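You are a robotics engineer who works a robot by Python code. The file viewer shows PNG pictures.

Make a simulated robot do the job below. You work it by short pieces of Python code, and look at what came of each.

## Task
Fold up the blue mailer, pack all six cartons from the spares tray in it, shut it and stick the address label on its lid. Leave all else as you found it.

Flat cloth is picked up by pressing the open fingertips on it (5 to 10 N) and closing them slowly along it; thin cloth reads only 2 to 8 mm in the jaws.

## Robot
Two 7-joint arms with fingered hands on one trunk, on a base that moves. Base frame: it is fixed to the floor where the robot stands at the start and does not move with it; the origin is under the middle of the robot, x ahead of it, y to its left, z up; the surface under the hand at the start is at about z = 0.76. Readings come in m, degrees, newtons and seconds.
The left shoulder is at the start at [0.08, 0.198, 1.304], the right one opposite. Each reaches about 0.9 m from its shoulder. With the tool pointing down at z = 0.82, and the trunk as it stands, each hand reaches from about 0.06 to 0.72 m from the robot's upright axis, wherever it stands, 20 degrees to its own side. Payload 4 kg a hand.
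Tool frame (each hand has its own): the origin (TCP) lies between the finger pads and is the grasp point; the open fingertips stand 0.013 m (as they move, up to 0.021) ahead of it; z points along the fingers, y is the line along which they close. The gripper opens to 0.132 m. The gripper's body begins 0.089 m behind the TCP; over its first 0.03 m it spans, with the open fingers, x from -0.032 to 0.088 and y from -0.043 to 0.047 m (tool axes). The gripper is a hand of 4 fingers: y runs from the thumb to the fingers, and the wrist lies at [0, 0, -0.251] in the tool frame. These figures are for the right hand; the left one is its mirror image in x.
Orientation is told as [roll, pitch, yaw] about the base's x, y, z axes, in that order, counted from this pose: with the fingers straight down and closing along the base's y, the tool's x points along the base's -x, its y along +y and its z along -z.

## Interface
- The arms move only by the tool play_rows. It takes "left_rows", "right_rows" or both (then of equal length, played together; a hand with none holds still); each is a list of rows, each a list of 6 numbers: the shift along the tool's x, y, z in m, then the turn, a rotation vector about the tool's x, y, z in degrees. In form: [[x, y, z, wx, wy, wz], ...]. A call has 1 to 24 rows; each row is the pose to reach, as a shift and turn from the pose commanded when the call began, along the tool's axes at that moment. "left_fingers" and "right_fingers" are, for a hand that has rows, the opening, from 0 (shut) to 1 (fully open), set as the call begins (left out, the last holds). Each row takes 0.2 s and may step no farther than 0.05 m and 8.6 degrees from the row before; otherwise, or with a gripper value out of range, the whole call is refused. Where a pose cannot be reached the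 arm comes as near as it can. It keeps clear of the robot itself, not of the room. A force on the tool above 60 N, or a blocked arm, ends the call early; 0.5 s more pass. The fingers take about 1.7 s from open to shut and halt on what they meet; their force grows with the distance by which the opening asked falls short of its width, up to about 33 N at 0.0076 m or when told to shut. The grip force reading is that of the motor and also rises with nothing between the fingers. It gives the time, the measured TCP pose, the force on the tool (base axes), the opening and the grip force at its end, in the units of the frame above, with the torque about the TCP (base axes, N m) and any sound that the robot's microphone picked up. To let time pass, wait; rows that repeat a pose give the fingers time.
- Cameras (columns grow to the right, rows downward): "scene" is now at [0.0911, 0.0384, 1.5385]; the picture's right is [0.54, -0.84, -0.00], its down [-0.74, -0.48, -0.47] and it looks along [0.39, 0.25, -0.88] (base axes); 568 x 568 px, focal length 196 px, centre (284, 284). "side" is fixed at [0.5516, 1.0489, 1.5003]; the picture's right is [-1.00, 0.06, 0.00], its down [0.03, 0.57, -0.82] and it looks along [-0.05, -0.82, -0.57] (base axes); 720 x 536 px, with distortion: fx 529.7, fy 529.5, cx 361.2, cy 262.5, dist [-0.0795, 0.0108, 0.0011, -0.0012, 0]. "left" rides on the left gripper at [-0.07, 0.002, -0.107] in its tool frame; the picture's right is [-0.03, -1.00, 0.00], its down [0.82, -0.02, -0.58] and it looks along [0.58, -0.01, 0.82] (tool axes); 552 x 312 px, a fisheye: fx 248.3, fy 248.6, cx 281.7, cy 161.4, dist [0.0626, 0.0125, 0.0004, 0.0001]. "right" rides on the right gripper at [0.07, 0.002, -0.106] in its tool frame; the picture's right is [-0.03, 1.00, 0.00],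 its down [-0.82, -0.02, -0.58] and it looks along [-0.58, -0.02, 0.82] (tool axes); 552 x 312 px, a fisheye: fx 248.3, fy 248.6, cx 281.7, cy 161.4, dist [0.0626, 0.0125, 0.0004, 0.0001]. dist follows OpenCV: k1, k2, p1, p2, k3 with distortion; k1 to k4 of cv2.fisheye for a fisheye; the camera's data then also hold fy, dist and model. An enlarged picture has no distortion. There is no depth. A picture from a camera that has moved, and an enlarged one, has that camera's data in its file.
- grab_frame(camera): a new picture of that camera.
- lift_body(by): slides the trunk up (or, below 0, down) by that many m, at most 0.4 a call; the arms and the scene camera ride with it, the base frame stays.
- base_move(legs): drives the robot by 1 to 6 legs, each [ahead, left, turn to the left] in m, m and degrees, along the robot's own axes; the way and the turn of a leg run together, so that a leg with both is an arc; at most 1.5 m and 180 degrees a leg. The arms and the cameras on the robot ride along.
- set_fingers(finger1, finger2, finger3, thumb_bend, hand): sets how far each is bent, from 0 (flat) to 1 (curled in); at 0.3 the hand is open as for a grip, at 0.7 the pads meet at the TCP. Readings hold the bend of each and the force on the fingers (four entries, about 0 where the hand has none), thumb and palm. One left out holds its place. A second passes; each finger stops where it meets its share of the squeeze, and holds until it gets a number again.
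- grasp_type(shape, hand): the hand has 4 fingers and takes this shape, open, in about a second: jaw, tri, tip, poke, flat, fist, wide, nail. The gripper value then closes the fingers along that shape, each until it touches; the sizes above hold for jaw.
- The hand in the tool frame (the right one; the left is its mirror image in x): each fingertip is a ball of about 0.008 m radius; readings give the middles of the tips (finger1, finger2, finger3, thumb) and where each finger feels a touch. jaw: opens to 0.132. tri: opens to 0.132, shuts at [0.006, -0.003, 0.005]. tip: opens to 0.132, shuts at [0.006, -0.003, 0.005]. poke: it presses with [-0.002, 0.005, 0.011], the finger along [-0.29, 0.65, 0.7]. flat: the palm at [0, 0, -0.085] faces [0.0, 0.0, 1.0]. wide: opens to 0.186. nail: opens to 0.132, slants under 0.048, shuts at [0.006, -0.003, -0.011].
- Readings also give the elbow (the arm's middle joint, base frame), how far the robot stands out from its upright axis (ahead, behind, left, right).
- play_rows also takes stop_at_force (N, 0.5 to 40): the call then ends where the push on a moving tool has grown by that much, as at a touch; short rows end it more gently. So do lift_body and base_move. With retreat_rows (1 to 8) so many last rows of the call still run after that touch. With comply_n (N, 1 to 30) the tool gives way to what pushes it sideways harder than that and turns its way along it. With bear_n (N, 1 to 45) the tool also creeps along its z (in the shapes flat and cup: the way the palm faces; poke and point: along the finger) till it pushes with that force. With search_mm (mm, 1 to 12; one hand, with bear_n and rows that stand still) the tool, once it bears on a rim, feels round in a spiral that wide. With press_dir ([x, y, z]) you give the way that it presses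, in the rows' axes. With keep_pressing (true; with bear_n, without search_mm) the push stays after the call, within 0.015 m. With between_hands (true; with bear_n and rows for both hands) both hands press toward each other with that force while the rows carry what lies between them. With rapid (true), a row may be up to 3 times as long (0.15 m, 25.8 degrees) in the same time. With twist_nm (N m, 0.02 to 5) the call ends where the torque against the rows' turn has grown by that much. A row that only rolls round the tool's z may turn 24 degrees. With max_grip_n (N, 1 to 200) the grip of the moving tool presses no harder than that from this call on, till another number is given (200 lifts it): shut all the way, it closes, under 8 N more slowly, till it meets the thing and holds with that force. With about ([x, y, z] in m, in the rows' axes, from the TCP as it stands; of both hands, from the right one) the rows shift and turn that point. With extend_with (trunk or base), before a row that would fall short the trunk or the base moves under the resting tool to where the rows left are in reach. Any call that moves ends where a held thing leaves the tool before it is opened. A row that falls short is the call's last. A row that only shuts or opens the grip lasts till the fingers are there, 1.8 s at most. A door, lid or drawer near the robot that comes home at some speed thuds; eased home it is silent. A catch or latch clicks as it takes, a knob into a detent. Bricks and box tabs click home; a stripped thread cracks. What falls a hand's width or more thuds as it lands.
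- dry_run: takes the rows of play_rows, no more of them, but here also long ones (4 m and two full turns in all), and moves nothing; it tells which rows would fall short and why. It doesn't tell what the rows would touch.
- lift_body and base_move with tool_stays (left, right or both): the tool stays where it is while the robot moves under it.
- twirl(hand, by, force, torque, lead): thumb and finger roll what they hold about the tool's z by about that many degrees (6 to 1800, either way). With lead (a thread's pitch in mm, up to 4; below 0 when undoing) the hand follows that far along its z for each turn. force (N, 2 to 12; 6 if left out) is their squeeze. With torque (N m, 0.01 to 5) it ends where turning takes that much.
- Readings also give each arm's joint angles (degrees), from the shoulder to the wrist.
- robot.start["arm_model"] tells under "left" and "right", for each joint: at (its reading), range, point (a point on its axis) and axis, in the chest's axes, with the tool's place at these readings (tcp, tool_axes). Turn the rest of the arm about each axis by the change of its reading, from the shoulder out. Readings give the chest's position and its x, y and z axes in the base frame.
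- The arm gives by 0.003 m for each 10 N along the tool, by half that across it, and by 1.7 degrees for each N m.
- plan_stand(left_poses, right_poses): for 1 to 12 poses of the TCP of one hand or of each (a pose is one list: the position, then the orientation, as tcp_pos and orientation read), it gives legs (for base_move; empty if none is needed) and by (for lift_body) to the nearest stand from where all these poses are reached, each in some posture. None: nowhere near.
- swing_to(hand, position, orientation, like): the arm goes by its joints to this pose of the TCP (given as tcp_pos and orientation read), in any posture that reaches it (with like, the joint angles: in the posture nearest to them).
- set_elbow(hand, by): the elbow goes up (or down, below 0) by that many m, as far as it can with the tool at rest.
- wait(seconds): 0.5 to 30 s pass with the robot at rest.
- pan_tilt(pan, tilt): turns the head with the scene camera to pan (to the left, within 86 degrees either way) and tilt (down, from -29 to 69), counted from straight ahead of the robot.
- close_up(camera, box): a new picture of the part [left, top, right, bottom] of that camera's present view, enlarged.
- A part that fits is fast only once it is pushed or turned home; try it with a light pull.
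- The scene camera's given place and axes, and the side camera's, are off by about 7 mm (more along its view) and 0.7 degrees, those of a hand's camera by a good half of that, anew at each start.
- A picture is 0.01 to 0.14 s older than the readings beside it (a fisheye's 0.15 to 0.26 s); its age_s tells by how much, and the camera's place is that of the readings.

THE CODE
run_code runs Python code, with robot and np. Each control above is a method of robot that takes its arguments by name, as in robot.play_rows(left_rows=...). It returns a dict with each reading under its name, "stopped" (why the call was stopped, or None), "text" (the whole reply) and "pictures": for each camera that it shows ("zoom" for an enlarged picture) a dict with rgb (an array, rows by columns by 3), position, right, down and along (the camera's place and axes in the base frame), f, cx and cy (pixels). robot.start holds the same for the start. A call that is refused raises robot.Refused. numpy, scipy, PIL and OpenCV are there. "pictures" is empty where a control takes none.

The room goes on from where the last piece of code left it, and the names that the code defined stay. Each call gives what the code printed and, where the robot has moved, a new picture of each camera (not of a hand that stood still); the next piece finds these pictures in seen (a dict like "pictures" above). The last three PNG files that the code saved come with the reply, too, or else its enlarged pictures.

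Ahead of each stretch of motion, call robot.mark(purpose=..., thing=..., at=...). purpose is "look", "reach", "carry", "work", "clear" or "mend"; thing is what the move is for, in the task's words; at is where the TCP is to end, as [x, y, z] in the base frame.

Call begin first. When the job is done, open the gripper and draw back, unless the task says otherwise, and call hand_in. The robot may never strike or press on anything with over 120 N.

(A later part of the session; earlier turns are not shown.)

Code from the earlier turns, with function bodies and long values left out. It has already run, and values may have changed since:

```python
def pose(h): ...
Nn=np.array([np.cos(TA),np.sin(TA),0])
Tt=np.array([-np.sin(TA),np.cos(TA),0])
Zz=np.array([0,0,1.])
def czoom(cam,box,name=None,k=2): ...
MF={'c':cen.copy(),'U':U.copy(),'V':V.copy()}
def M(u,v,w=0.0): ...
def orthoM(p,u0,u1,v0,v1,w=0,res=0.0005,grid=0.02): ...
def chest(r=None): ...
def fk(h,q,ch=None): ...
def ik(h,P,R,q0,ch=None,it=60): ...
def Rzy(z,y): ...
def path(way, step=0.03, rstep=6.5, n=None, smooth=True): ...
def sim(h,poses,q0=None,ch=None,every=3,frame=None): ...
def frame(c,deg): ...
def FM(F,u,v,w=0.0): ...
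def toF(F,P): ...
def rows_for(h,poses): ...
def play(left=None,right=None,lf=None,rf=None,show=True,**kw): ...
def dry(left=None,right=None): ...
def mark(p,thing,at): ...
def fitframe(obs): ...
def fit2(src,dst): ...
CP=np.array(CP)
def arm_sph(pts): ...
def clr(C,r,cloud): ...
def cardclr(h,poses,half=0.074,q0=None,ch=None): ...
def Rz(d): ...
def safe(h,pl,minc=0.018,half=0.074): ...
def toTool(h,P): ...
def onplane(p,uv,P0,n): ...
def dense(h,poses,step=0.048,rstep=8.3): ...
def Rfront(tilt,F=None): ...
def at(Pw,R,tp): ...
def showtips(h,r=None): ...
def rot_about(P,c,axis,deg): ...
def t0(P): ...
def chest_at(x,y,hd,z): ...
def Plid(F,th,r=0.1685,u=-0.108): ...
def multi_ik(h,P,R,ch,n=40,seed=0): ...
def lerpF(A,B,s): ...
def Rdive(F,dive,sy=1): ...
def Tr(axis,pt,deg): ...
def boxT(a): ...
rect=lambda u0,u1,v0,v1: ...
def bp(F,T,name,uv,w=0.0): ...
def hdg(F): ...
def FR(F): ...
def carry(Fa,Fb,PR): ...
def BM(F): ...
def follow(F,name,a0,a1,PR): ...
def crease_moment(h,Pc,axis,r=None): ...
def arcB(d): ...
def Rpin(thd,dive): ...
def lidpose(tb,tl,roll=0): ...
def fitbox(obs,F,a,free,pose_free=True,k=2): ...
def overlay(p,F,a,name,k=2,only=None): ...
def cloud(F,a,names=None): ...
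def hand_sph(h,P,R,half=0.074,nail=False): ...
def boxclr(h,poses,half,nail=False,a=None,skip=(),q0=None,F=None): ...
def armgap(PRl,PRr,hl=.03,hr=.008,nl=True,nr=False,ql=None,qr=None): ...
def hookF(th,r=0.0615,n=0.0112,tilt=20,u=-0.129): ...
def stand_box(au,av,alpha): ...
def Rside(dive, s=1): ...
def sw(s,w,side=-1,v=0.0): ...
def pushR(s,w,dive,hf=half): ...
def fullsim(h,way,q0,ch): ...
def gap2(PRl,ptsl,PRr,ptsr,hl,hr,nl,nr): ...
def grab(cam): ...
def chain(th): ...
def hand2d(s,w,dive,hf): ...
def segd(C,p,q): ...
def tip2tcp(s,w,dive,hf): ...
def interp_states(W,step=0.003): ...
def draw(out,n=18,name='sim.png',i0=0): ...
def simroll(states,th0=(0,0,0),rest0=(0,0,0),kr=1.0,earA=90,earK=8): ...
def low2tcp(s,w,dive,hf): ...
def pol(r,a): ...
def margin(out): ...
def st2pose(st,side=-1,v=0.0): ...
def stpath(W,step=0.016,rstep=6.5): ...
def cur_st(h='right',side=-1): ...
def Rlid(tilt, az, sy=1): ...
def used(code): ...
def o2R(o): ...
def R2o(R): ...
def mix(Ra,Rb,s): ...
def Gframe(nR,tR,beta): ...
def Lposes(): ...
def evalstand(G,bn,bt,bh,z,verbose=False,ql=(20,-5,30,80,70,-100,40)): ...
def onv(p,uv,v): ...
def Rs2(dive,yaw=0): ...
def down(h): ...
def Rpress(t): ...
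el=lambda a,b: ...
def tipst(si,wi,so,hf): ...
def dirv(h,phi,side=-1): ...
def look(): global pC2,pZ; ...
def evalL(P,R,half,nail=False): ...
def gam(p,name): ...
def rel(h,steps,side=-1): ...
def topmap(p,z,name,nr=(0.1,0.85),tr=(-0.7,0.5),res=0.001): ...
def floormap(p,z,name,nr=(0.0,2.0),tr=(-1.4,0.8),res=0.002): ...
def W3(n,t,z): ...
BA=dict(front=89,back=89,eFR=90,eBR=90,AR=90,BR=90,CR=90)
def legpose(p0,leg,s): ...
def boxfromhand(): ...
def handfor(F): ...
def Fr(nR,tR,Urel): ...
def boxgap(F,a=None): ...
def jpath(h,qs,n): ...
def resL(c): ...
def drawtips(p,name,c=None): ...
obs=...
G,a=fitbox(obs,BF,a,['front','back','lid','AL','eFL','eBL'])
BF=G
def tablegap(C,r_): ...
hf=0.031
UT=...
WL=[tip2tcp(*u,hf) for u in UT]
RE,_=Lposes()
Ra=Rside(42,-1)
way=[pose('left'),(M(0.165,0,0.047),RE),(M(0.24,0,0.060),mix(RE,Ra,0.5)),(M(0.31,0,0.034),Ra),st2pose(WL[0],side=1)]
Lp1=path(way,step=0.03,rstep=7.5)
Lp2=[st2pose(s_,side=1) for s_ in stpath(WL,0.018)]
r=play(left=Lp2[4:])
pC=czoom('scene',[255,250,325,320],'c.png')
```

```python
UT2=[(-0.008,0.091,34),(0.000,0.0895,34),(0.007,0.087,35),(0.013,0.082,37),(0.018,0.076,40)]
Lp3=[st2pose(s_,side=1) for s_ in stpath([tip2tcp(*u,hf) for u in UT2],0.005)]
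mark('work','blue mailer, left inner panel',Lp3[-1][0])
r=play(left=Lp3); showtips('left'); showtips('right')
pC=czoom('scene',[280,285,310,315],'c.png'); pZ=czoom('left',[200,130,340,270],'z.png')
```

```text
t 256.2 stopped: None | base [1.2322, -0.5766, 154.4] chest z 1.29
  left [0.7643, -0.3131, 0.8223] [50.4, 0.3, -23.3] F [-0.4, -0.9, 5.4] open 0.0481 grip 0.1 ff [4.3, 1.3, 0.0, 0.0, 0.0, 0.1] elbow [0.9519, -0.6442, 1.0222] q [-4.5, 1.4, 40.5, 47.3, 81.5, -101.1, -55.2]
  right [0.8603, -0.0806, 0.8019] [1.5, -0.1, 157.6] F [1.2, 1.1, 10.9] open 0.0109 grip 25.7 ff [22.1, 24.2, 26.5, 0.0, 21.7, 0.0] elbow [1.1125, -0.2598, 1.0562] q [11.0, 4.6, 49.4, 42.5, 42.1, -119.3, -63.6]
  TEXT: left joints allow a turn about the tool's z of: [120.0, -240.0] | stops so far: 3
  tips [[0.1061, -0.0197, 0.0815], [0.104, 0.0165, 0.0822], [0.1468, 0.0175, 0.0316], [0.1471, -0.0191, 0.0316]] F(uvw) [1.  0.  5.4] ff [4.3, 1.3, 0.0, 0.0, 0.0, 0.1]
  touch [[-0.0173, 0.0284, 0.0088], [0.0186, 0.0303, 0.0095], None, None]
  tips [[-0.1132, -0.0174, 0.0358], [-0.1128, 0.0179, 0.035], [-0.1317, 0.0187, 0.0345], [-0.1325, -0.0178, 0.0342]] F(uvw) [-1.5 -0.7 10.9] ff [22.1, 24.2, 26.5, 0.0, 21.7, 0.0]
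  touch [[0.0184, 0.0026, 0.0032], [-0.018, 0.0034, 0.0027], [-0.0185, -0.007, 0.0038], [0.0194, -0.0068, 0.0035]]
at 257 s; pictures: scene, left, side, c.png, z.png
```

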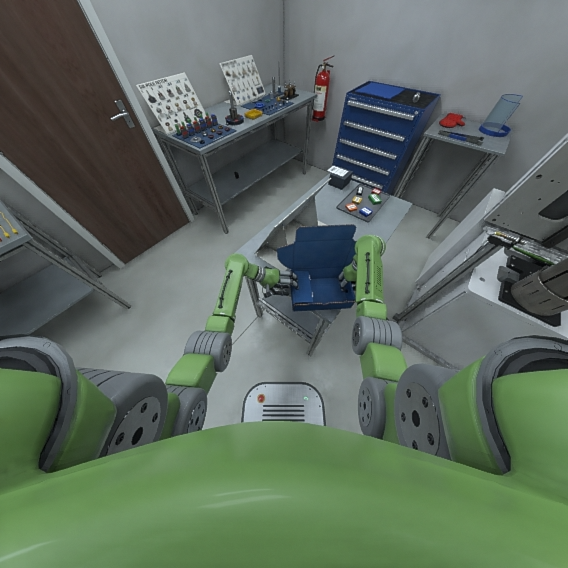

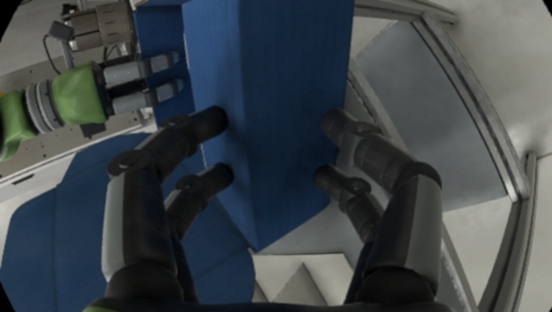

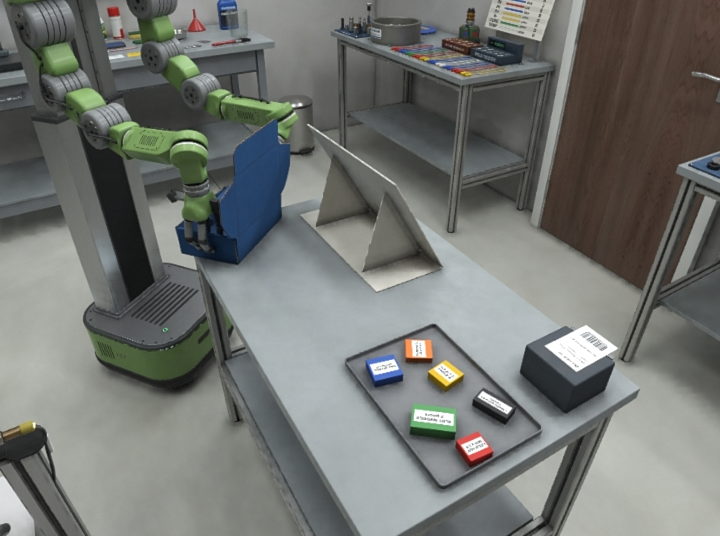

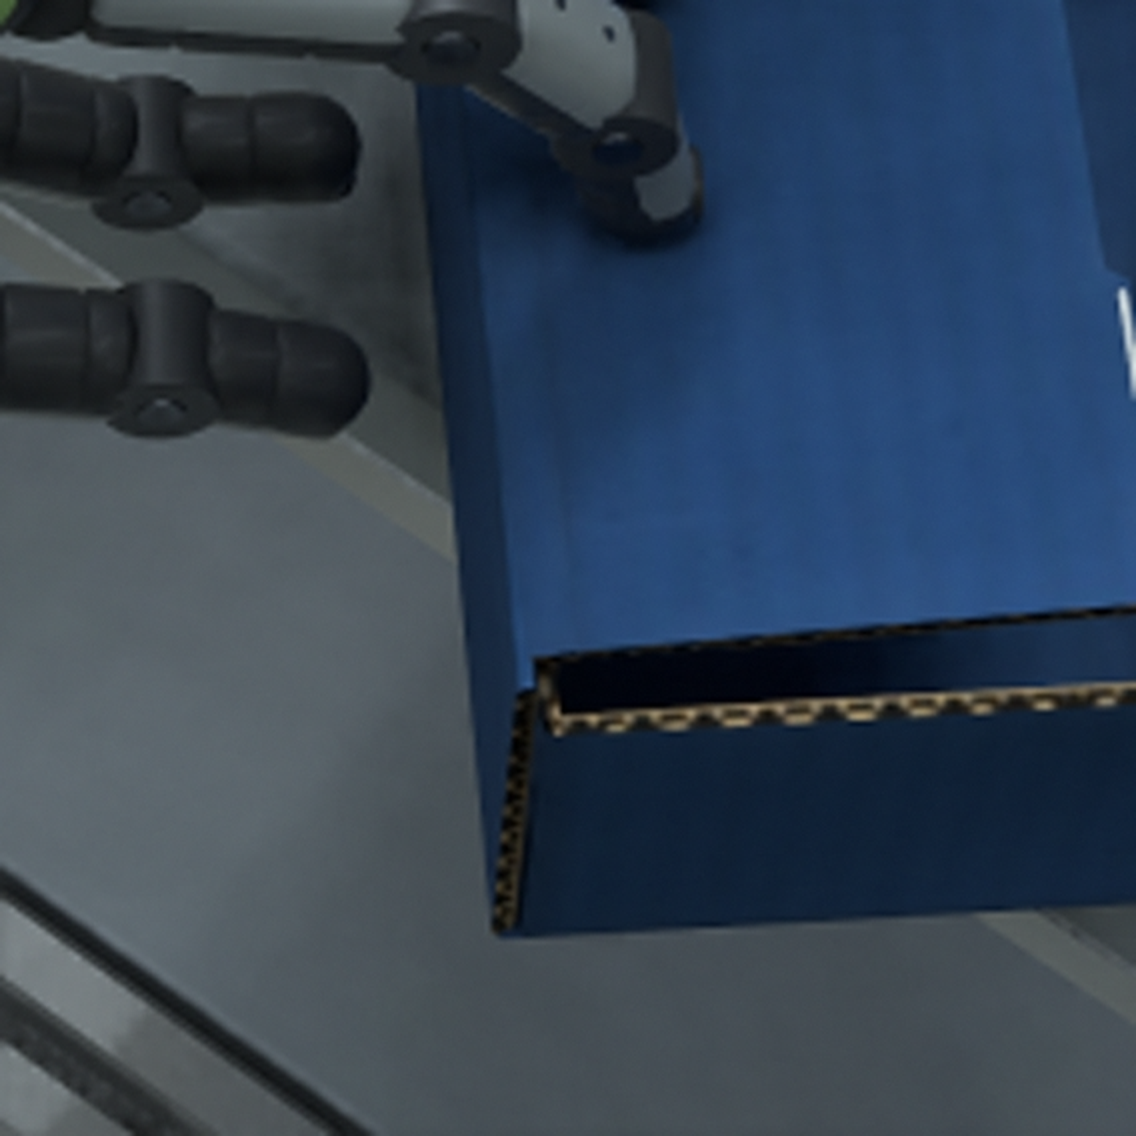

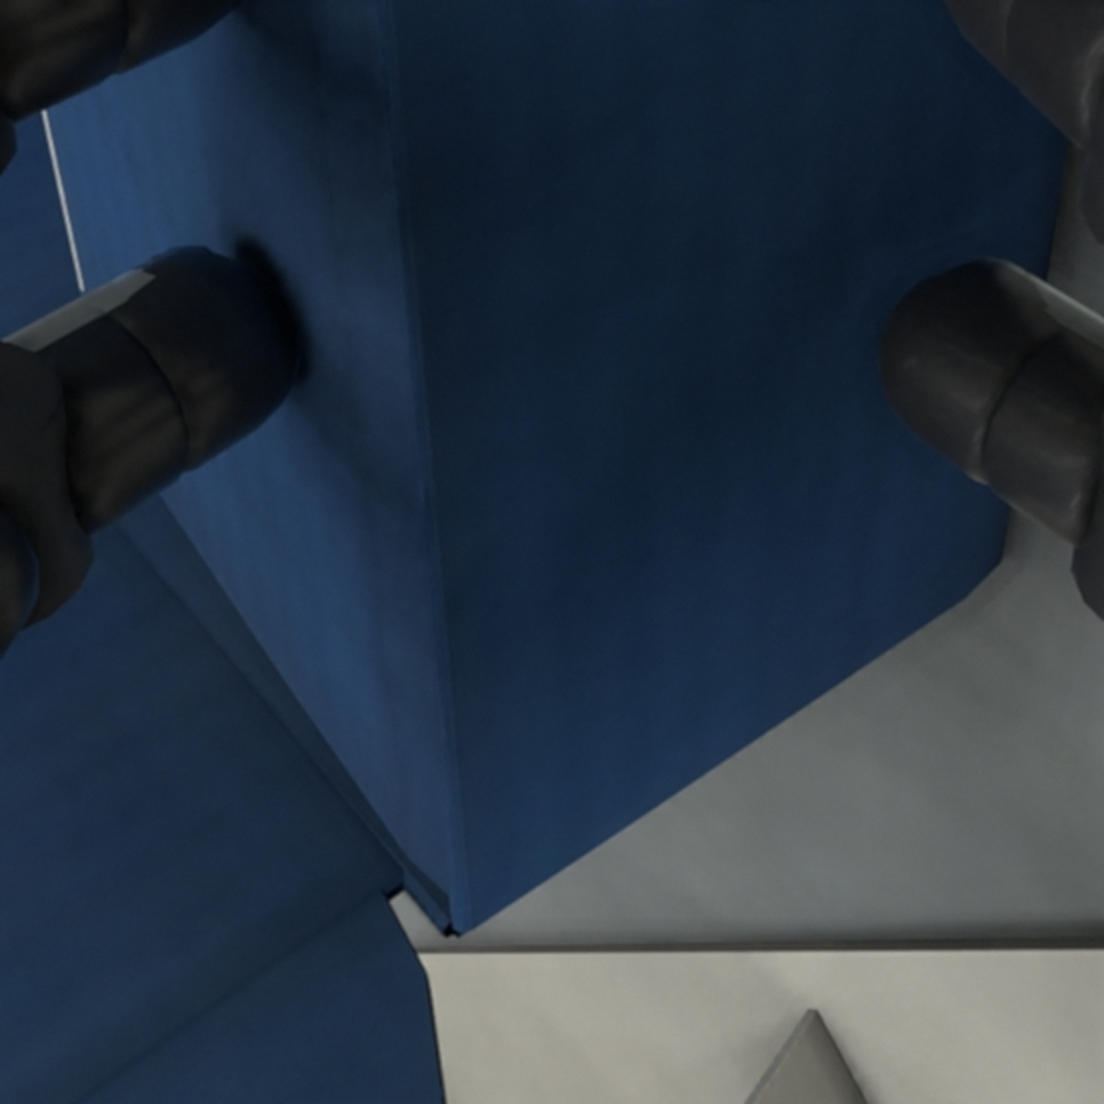

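```python
UT3=[(0.018,0.076,40),(0.023,0.069,45),(0.028,0.060,53),(0.028,0.048,65),(0.023,0.037,77),(0.017,0.030,84),(0.0125,0.027,86)]
Lp4=[st2pose(s_,side=1) for s_ in stpath([tip2tcp(*u,hf) for u in UT3],0.007,5.5)]
print(len(Lp4)); o=sim('left',Lp4,every=4); print(min(clr(*hand_sph('left',P,R,hf),CP) for P,R in Lp4))
mark('work','blue mailer, left inner panel',Lp4[-1][0])
r=play(left=Lp4+[Lp4[-1]]); showtips('left'); showtips('right')
pR=czoom('right',[470,90,552,260],'z.png'); pC=czoom('scene',[275,270,315,315],'c.png')
```

```text
9
0 q [  -7    2   41   47   75 -101  -52] err 0.000 tcp [ 0.127 -0.     0.05 ] wrist [ 0.304 -0.     0.229] elbow [ 0.356 -0.301  0.262]
4 q [ -16    5   44   46   56 -106  -37] err 0.000 tcp [ 0.128 -0.     0.039] wrist [0.228 0.    0.269] elbow [ 0.328 -0.29   0.278]
8 q [ -23   12   43   39   41 -113  -27] err 0.000 tcp [0.144 0.    0.03 ] wrist [0.161 0.    0.281] elbow [ 0.297 -0.275  0.295]
0.0954985286944296
t 259.3 stopped: None | base [1.2322, -0.5766, 154.4] chest z 1.2912
  left [0.7604, -0.317, 0.7964] [4.4, 0.5, -22.8] F [4.3, 9.1, 8.6] open 0.0496 grip 0.1 ff [6.5, 4.9, 0.1, 0.1, 0.0, 0.0] elbow [0.9545, -0.5734, 1.0571] q [-24.1, 10.8, 44.0, 39.6, 40.4, -112.3, -26.2]
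  right [0.8601, -0.0808, 0.8019] [1.8, -0.1, 157.6] F [0.2, -2.4, 10.2] open 0.0108 grip 24.9 ff [23.3, 24.9, 25.1, 0.0, 20.9, 0.0] elbow [1.1125, -0.2598, 1.0562] q [11.0, 4.5, 49.5, 42.4, 42.3, -119.4, -63.5]
  TEXT: left joints allow a turn about the tool's z of: [150.0, -200.0] | stops so far: 3
  tips [[0.0997, -0.0162, 0.0296], [0.0998, 0.019, 0.0311], [0.1669, 0.0194, 0.0256], [0.1667, -0.0172, 0.0254]] F(uvw) [-10.1  -0.4   8.6] ff [6.5, 4.9, 0.1, 0.1, 0.0, 0.0]
  touch [[-0.0192, 0.0314, 0.0064], [0.0184, 0.0299, 0.0069], None, None]
  tips [[-0.1129, -0.0173, 0.0358], [-0.1125, 0.018, 0.0351], [-0.1314, 0.0189, 0.0345], [-0.1312, -0.0172, 0.0349]] F(uvw) [ 2.1 -1.1 10.2] ff [23.3, 24.9, 25.1, 0.0, 20.9, 0.0]
  touch [[0.0179, 0.0025, 0.0031], [-0.018, 0.0033, 0.0043], [-0.0181, -0.0069, 0.004], [0.0198, -0.0073, 0.004]]
at 259 s; pictures: scene, left, side, z.png, c.png
```

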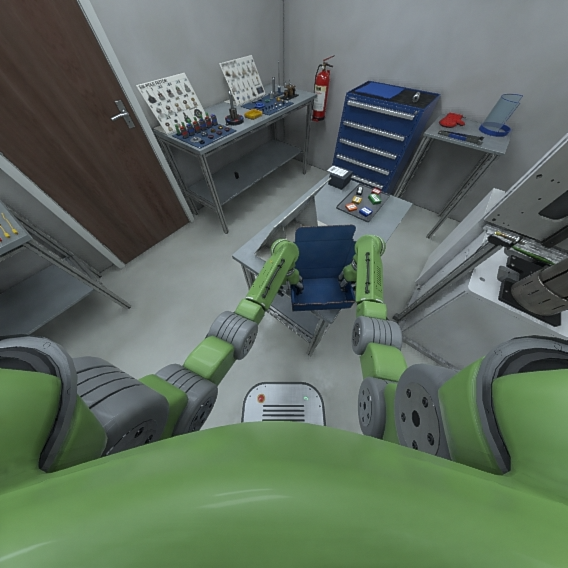

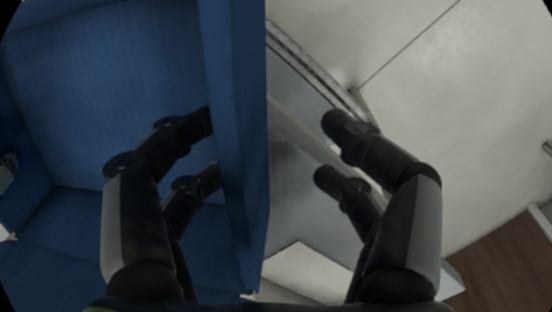

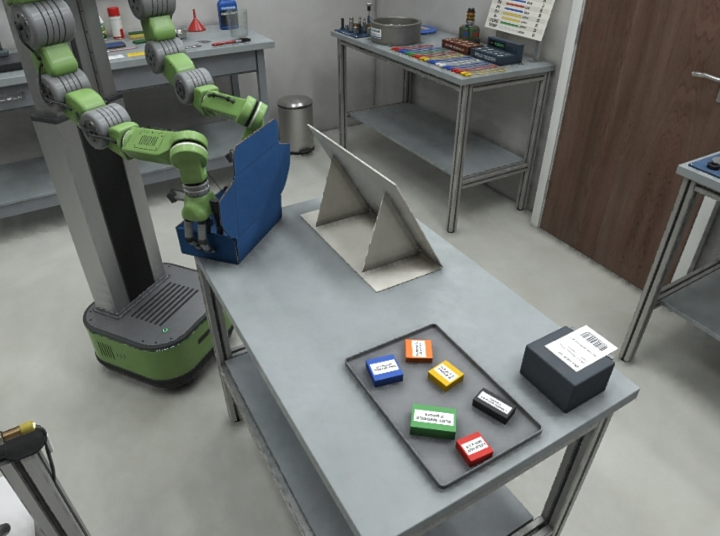

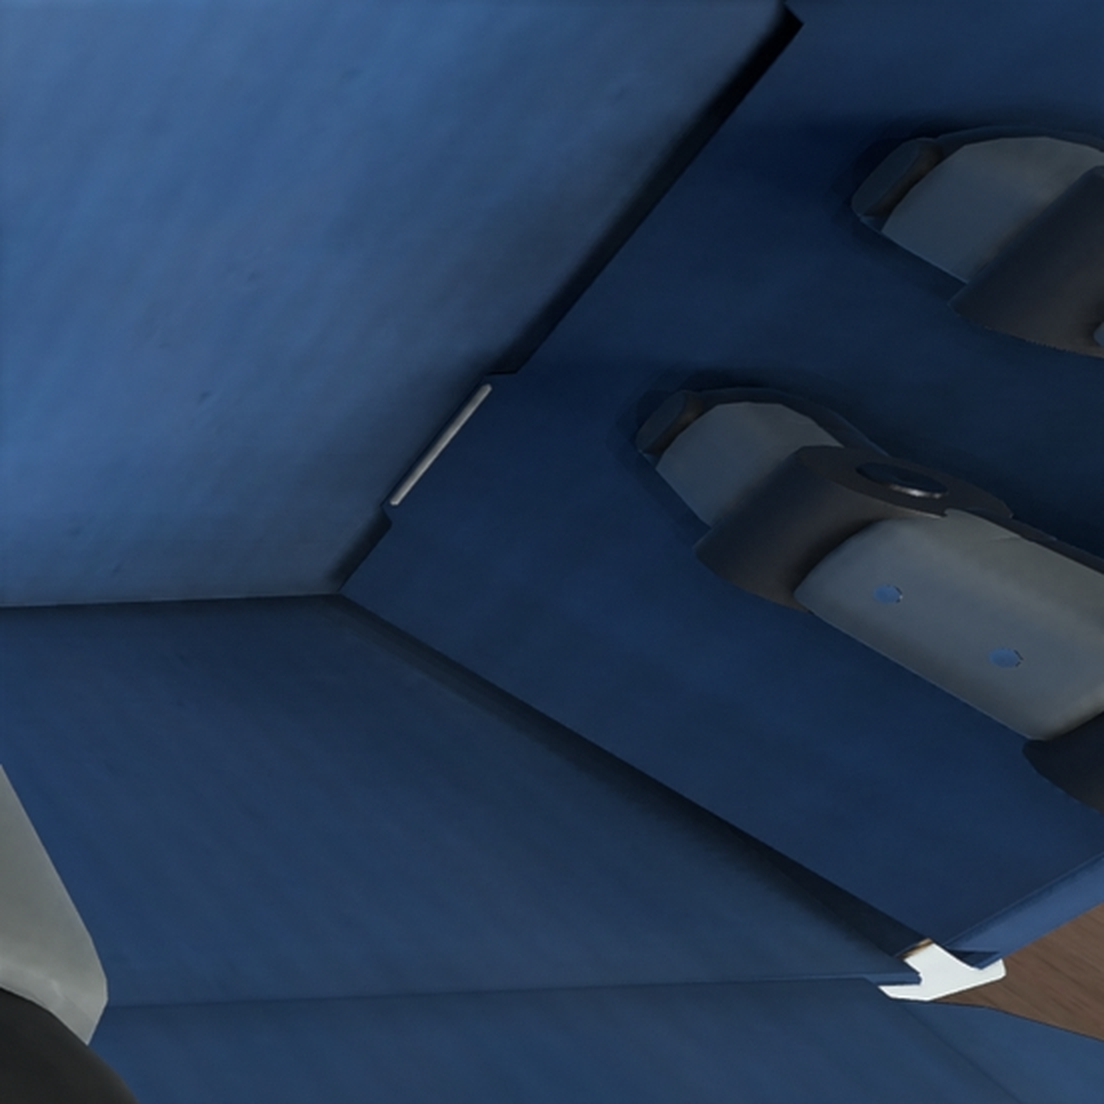

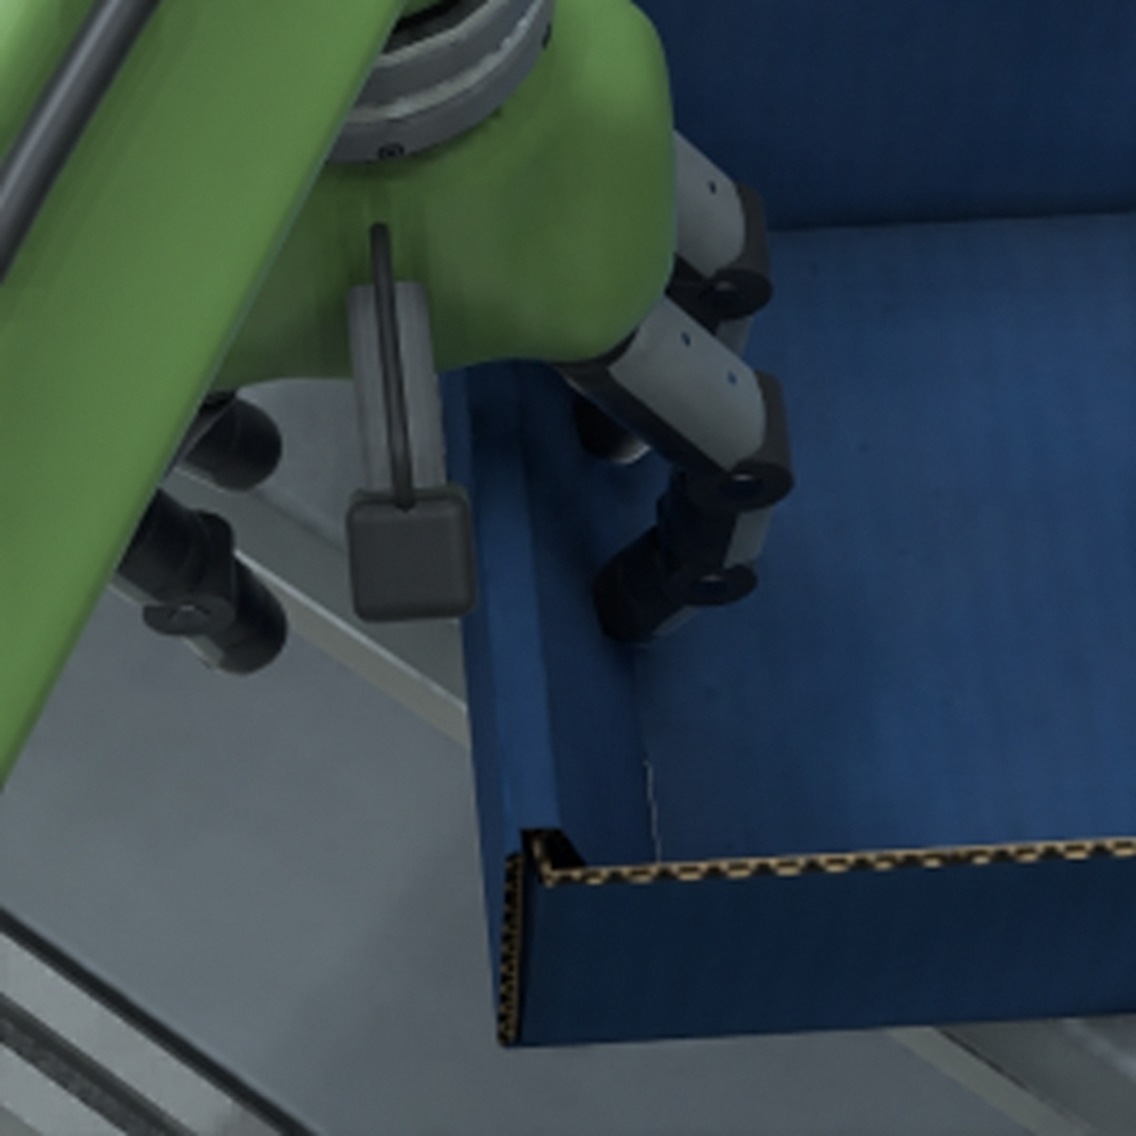

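```python
pl=rel('left',[(-0.002,0.005),(-0.005,0.008),(-0.008,0.009),(-0.009,0.008),(-0.009,0.008)],side=1)
r=play(left=pl); showtips('left'); showtips('right')
pR=czoom('right',[470,90,552,260],'z.png'); pC=czoom('scene',[275,270,315,315],'c.png')
```

```text
t 260.8 stopped: None | base [1.2321, -0.5766, 154.4] chest z 1.2905
  left [0.7582, -0.324, 0.7987] [4.1, 0.3, -22.9] F [7.2, 18.3, -1.1] open 0.0477 grip 0.1 ff [9.9, 7.8, 0.1, 0.1, 0.0, 0.0] elbow [0.9575, -0.574, 1.0587] q [-23.7, 9.7, 45.4, 40.0, 41.0, -113.7, -25.9]
  right [0.8578, -0.0846, 0.801] [2.2, -0.1, 157.7] F [-5.1, -12.5, 12.4] open 0.0107 grip 24.8 ff [25.9, 27.7, 21.5, 0.1, 18.2, 0.0] elbow [1.1105, -0.2607, 1.0539] q [10.7, 4.3, 49.8, 42.5, 42.8, -119.4, -63.3]
  TEXT: left joints allow a turn about the tool's z of: [150.0, -200.0] | stops so far: 3
  tips [[0.1082, -0.0173, 0.0318], [0.1092, 0.0182, 0.0317], [0.1742, 0.0187, 0.028], [0.174, -0.0179, 0.0279]] F(uvw) [-19.7   0.5  -1.1] ff [9.9, 7.8, 0.1, 0.1, 0.0, 0.0]
  touch [[-0.0186, 0.0289, 0.0065], [0.0185, 0.0279, 0.0073], None, None]
  tips [[-0.1082, -0.0168, 0.033], [-0.1065, 0.0188, 0.0342], [-0.1251, 0.0195, 0.0336], [-0.126, -0.0162, 0.0344]] F(uvw) [13.5 -0.1 12.4] ff [25.9, 27.7, 21.5, 0.1, 18.2, 0.0]
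  touch [[0.0185, 0.0042, 0.0033], [-0.0179, 0.0038, 0.004], [-0.0175, -0.005, 0.0044], [0.0186, -0.0061, 0.0022]]
at 261 s; pictures: scene, right, left, side, z.png, c.png
```

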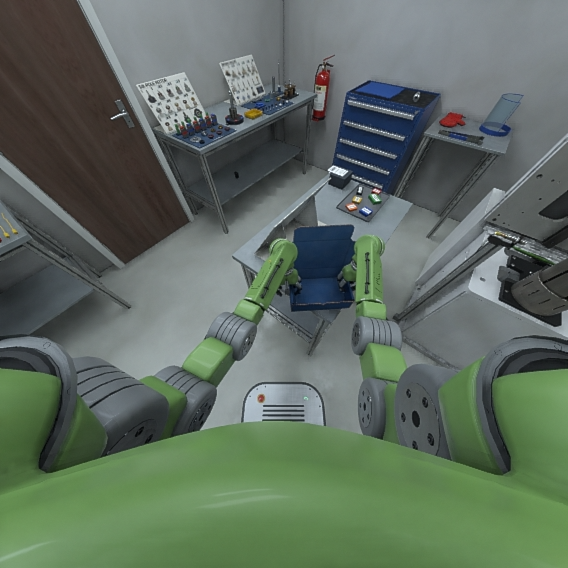

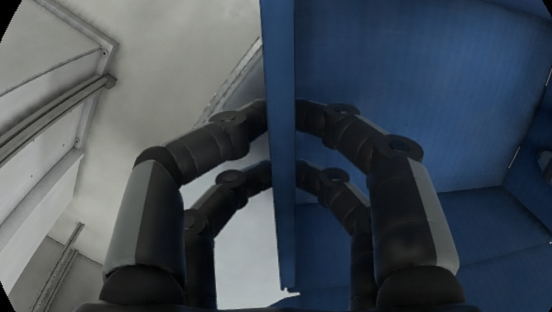

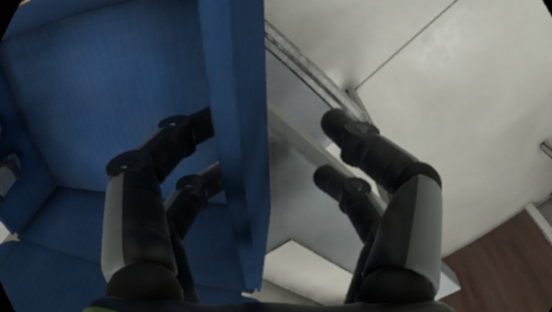

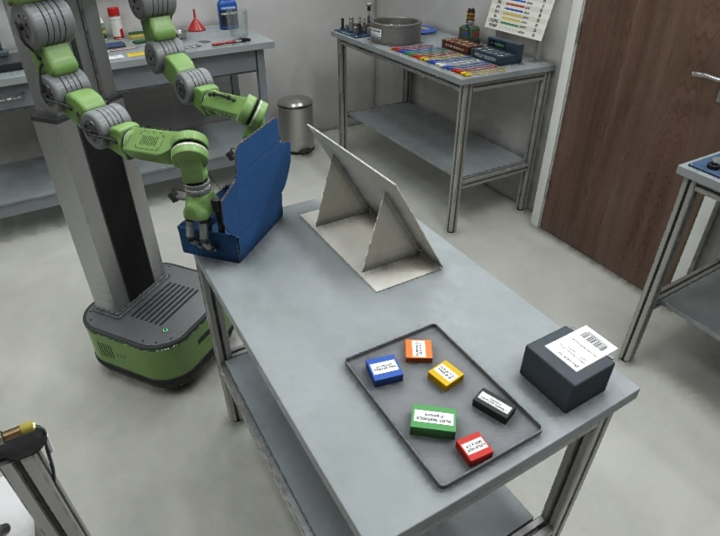

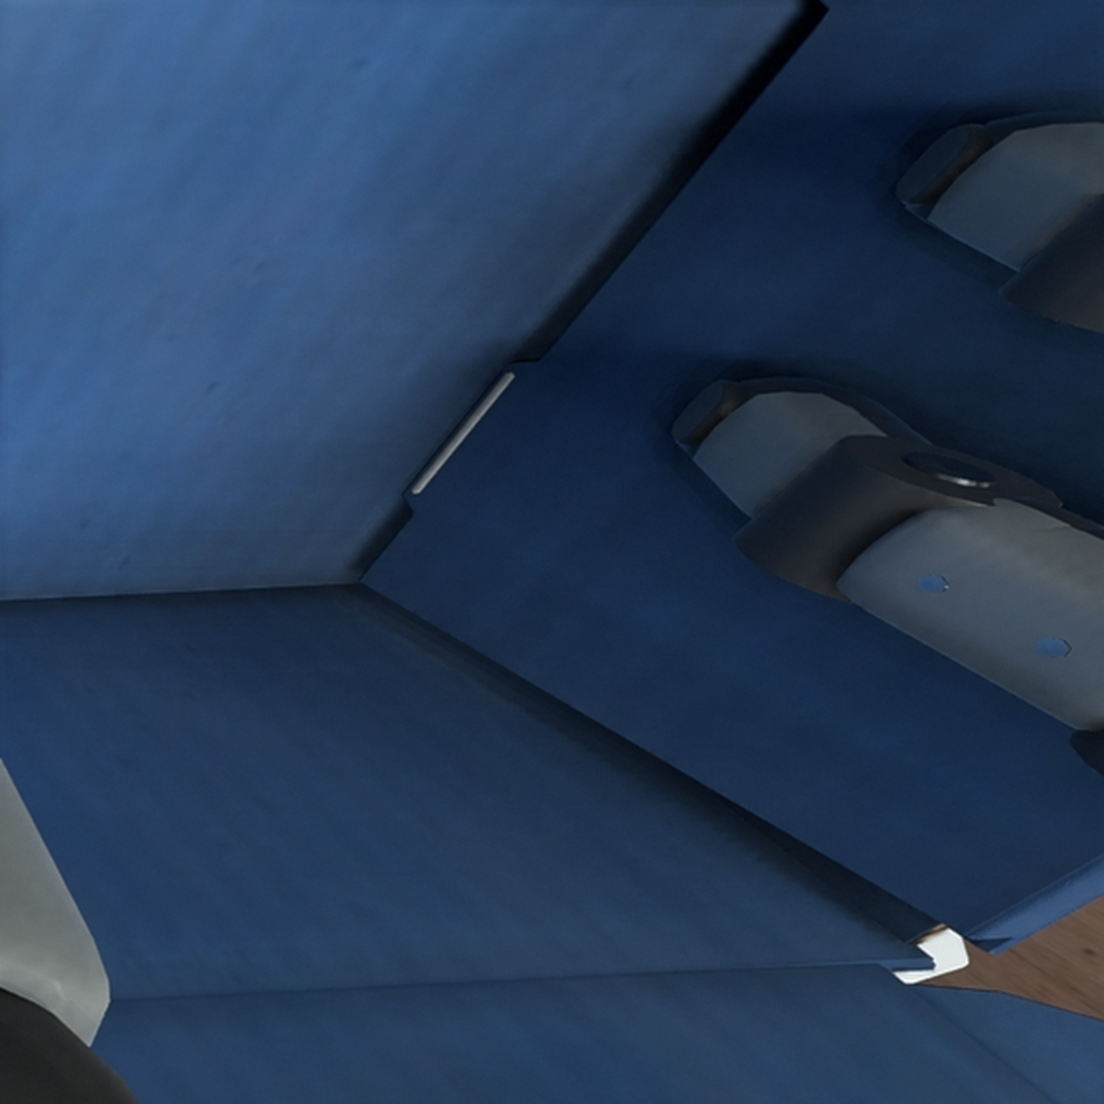

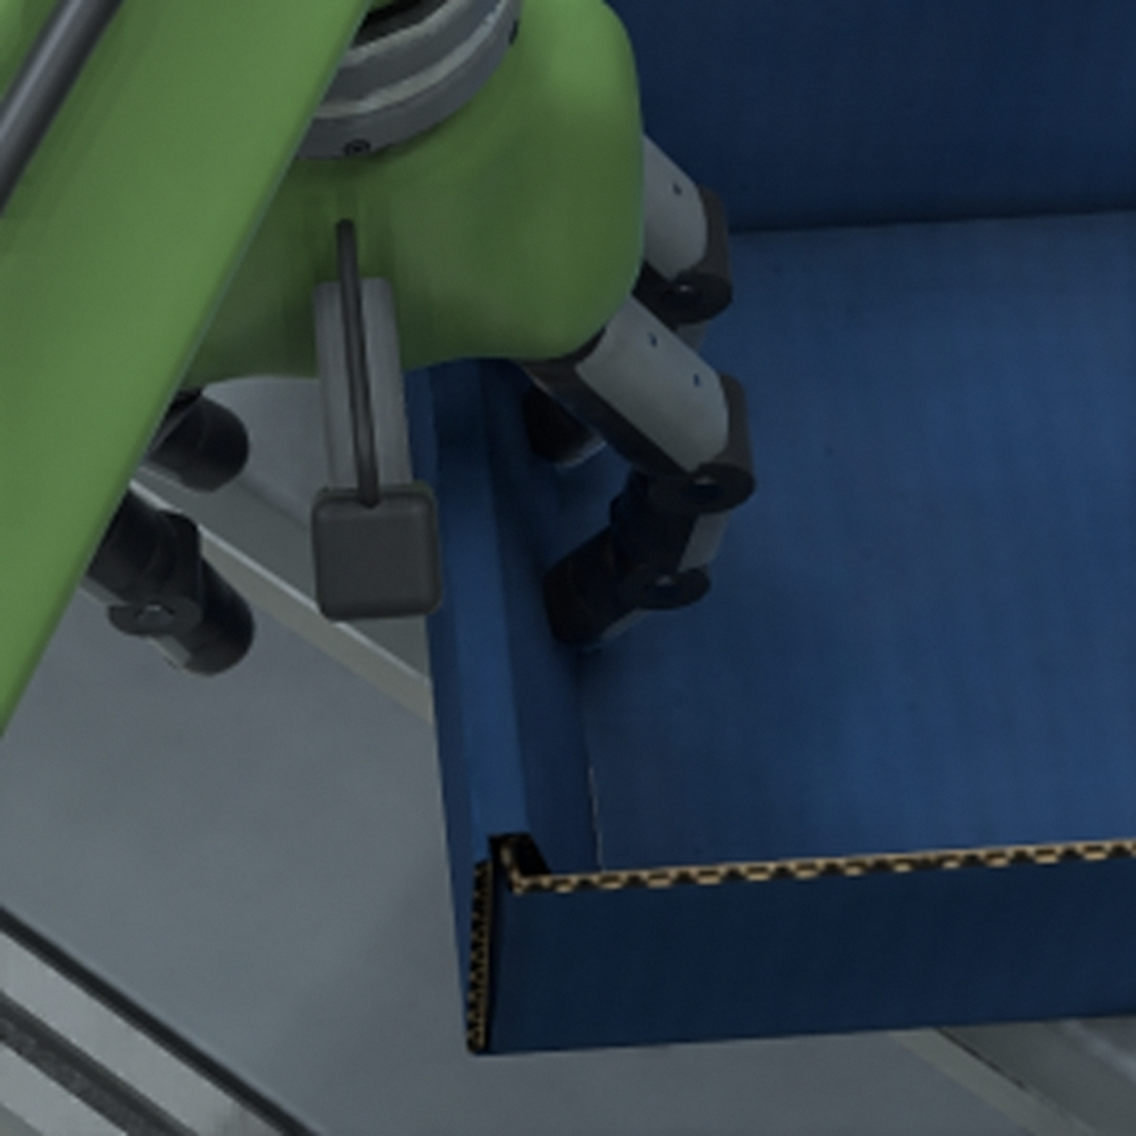

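```python
pl=rel('left',[(0.008,-0.003),(0.015,-0.006),(0.020,-0.007),(0.024,-0.008)],side=1)
mark('work','blue mailer, tabs of left wall',pl[-1][0])
r=play(left=pl+[pl[-1]]*10,lf=0.0,max_grip_n=200); showtips('left'); showtips('right')
pR=czoom('right',[470,90,552,260],'z.png'); pC=czoom('scene',[275,270,315,315],'c.png')
```

```text
t 264.3 stopped: None | base [1.2321, -0.5766, 154.4] chest z 1.2918
  left [0.7645, -0.3108, 0.7877] [3.3, 0.0, -22.9] F [-2.4, -6.4, 0.9] open 0.016 grip 32.9 ff [20.7, 20.6, 24.8, 0.0, 22.7, 0.0] elbow [0.9555, -0.5623, 1.0604] q [-25.6, 12.8, 42.3, 37.7, 39.0, -111.1, -25.4]
  right [0.8604, -0.0805, 0.8009] [1.7, -0.2, 157.6] F [1.6, 3.7, 10.7] open 0.0113 grip 25.1 ff [22.2, 22.9, 25.9, 0.1, 22.8, 0.0] elbow [1.109, -0.2601, 1.0537] q [11.2, 4.4, 49.6, 42.6, 42.2, -119.2, -63.8]
  TEXT: left joints allow a turn about the tool's z of: [150.0, -200.0] | stops so far: 3
  tips [[0.1142, -0.0187, 0.0241], [0.1149, 0.0181, 0.0245], [0.1324, 0.0181, 0.0225], [0.1325, -0.0189, 0.0234]] F(uvw) [ 6.8 -0.3  0.9] ff [20.7, 20.6, 24.8, 0.0, 22.7, 0.0]
  touch [[-0.0188, 0.0111, 0.0013], [0.0179, 0.0099, -0.0005], [0.0187, -0.0001, 0.0016], [-0.0178, 0.0009, 0.0011]]
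  tips [[-0.1121, -0.0174, 0.0347], [-0.1125, 0.0189, 0.0336], [-0.13, 0.0187, 0.0336], [-0.131, -0.0168, 0.0339]] F(uvw) [-4.  -0.  10.7] ff [22.2, 22.9, 25.9, 0.1, 22.8, 0.0]
  touch [[0.0185, 0.0034, 0.0032], [-0.0191, 0.004, 0.0053], [-0.0174, -0.0054, 0.0038], [0.0177, -0.0053, 0.0033]]
at 264 s; pictures: scene, right, left, side, z.png, c.png
```

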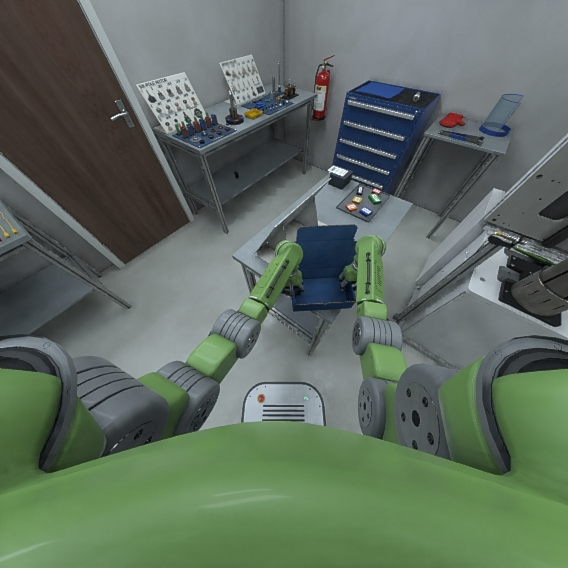

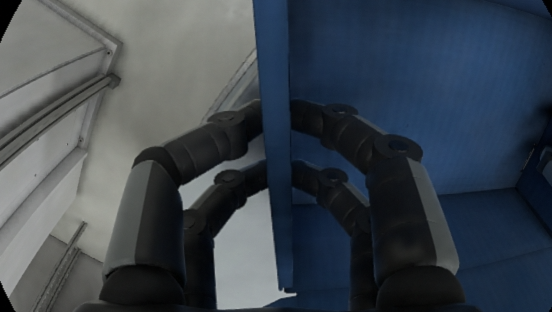

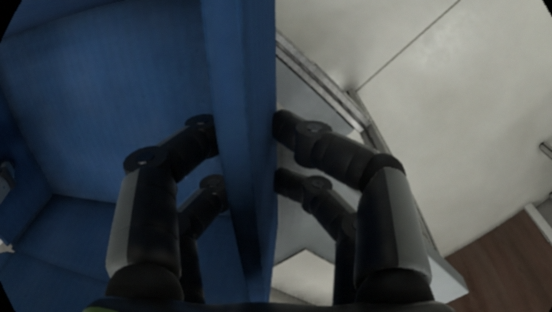

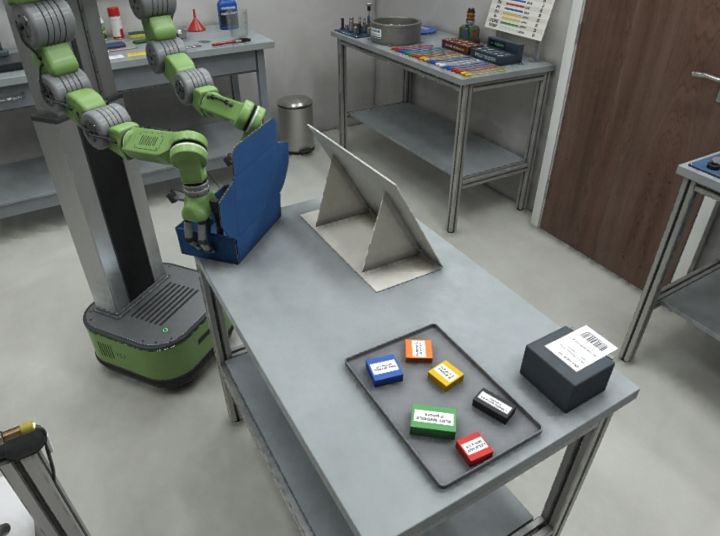

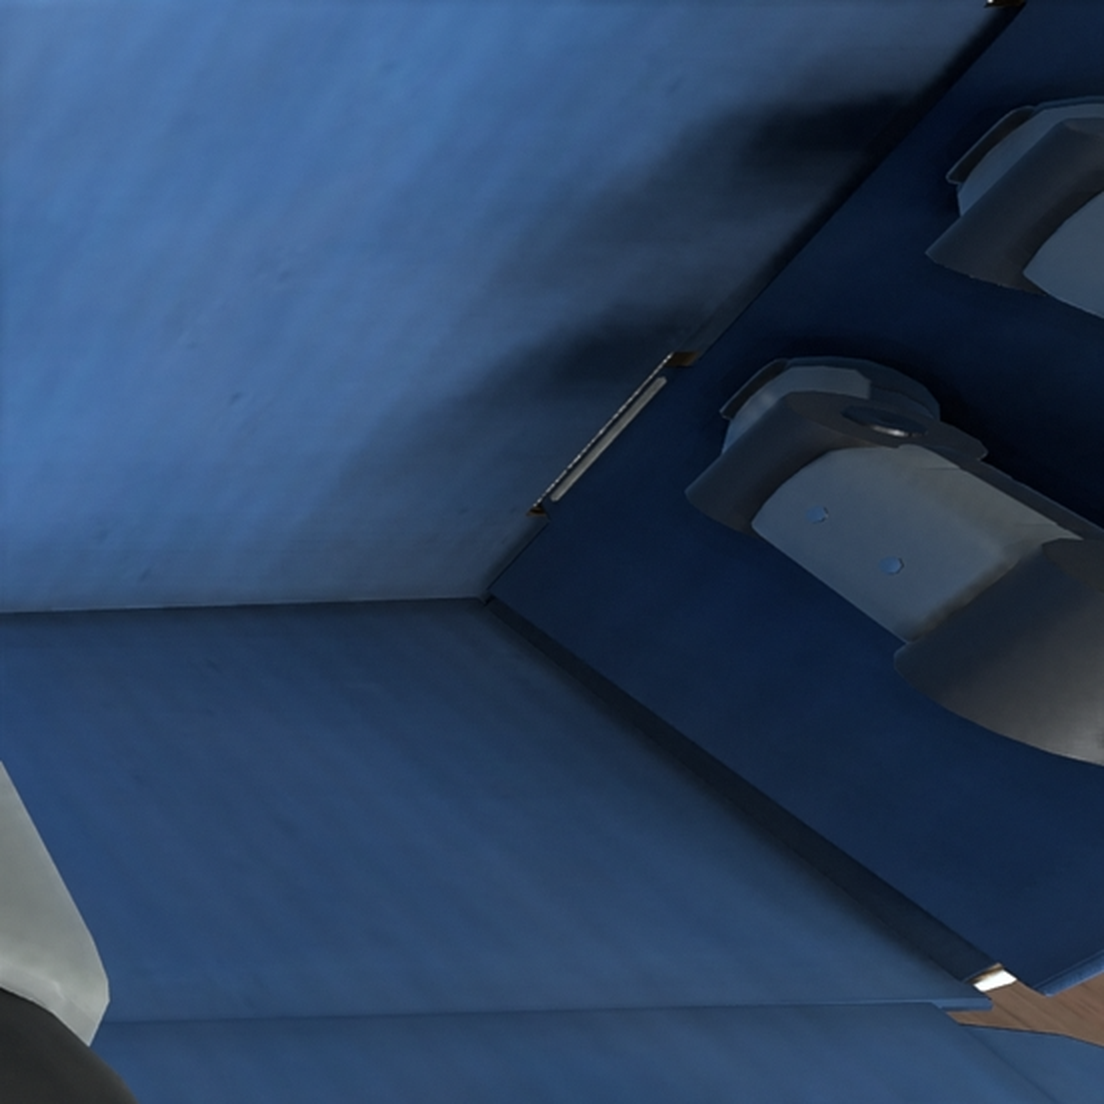

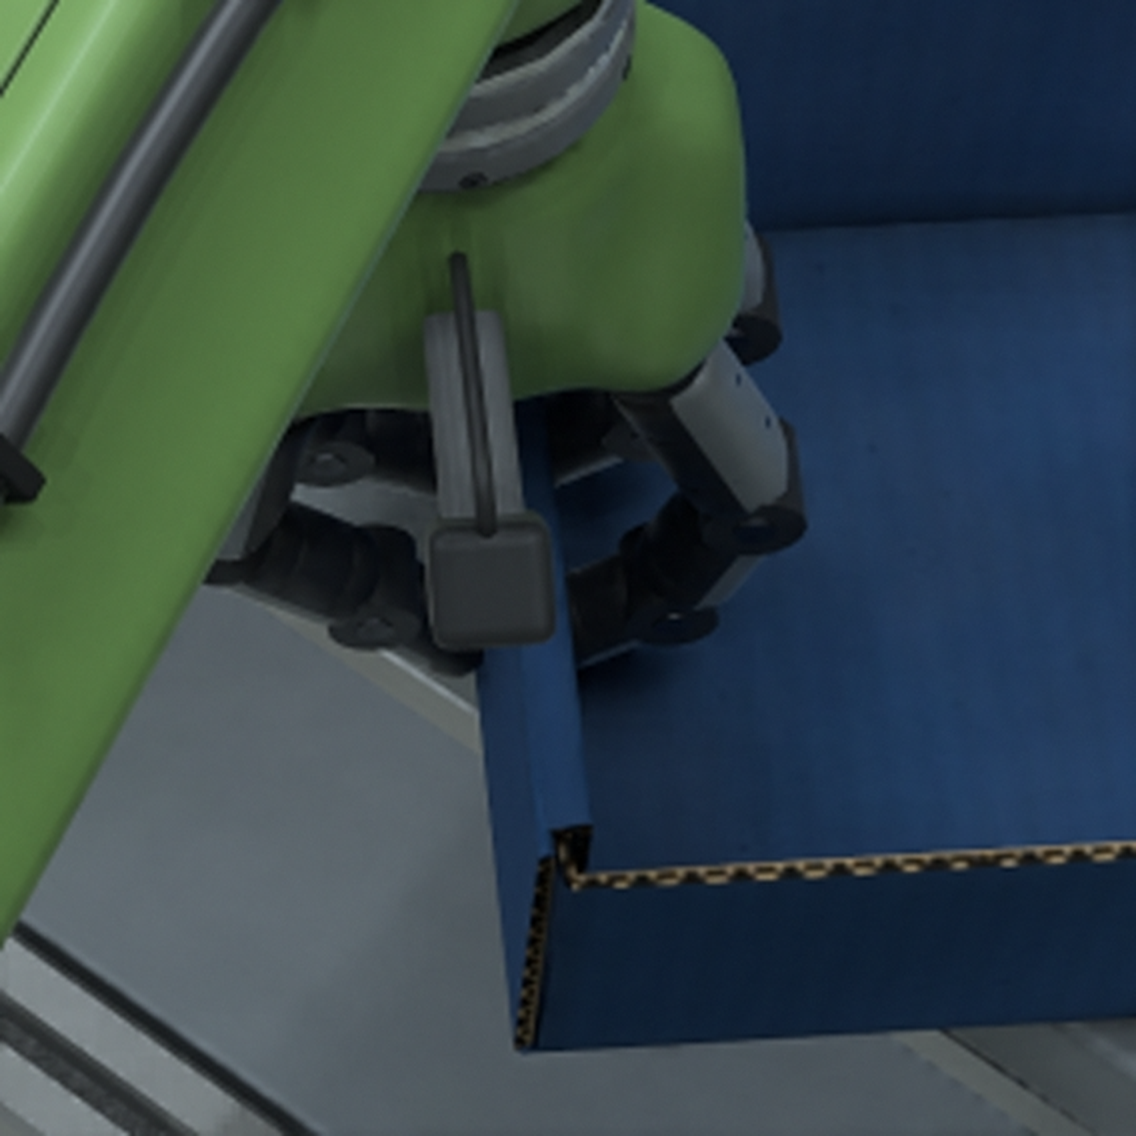

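```python
pR=czoom('right',[500,132,535,178]); gam(pR,'z.png')
pR2=czoom('right',[505,40,552,105]); gam(pR2,'z2.png')
pC=czoom('scene',[289,298,301,310],'c.png')
```

```text
at 264 s; pictures: z.png, z2.png, c.png
```

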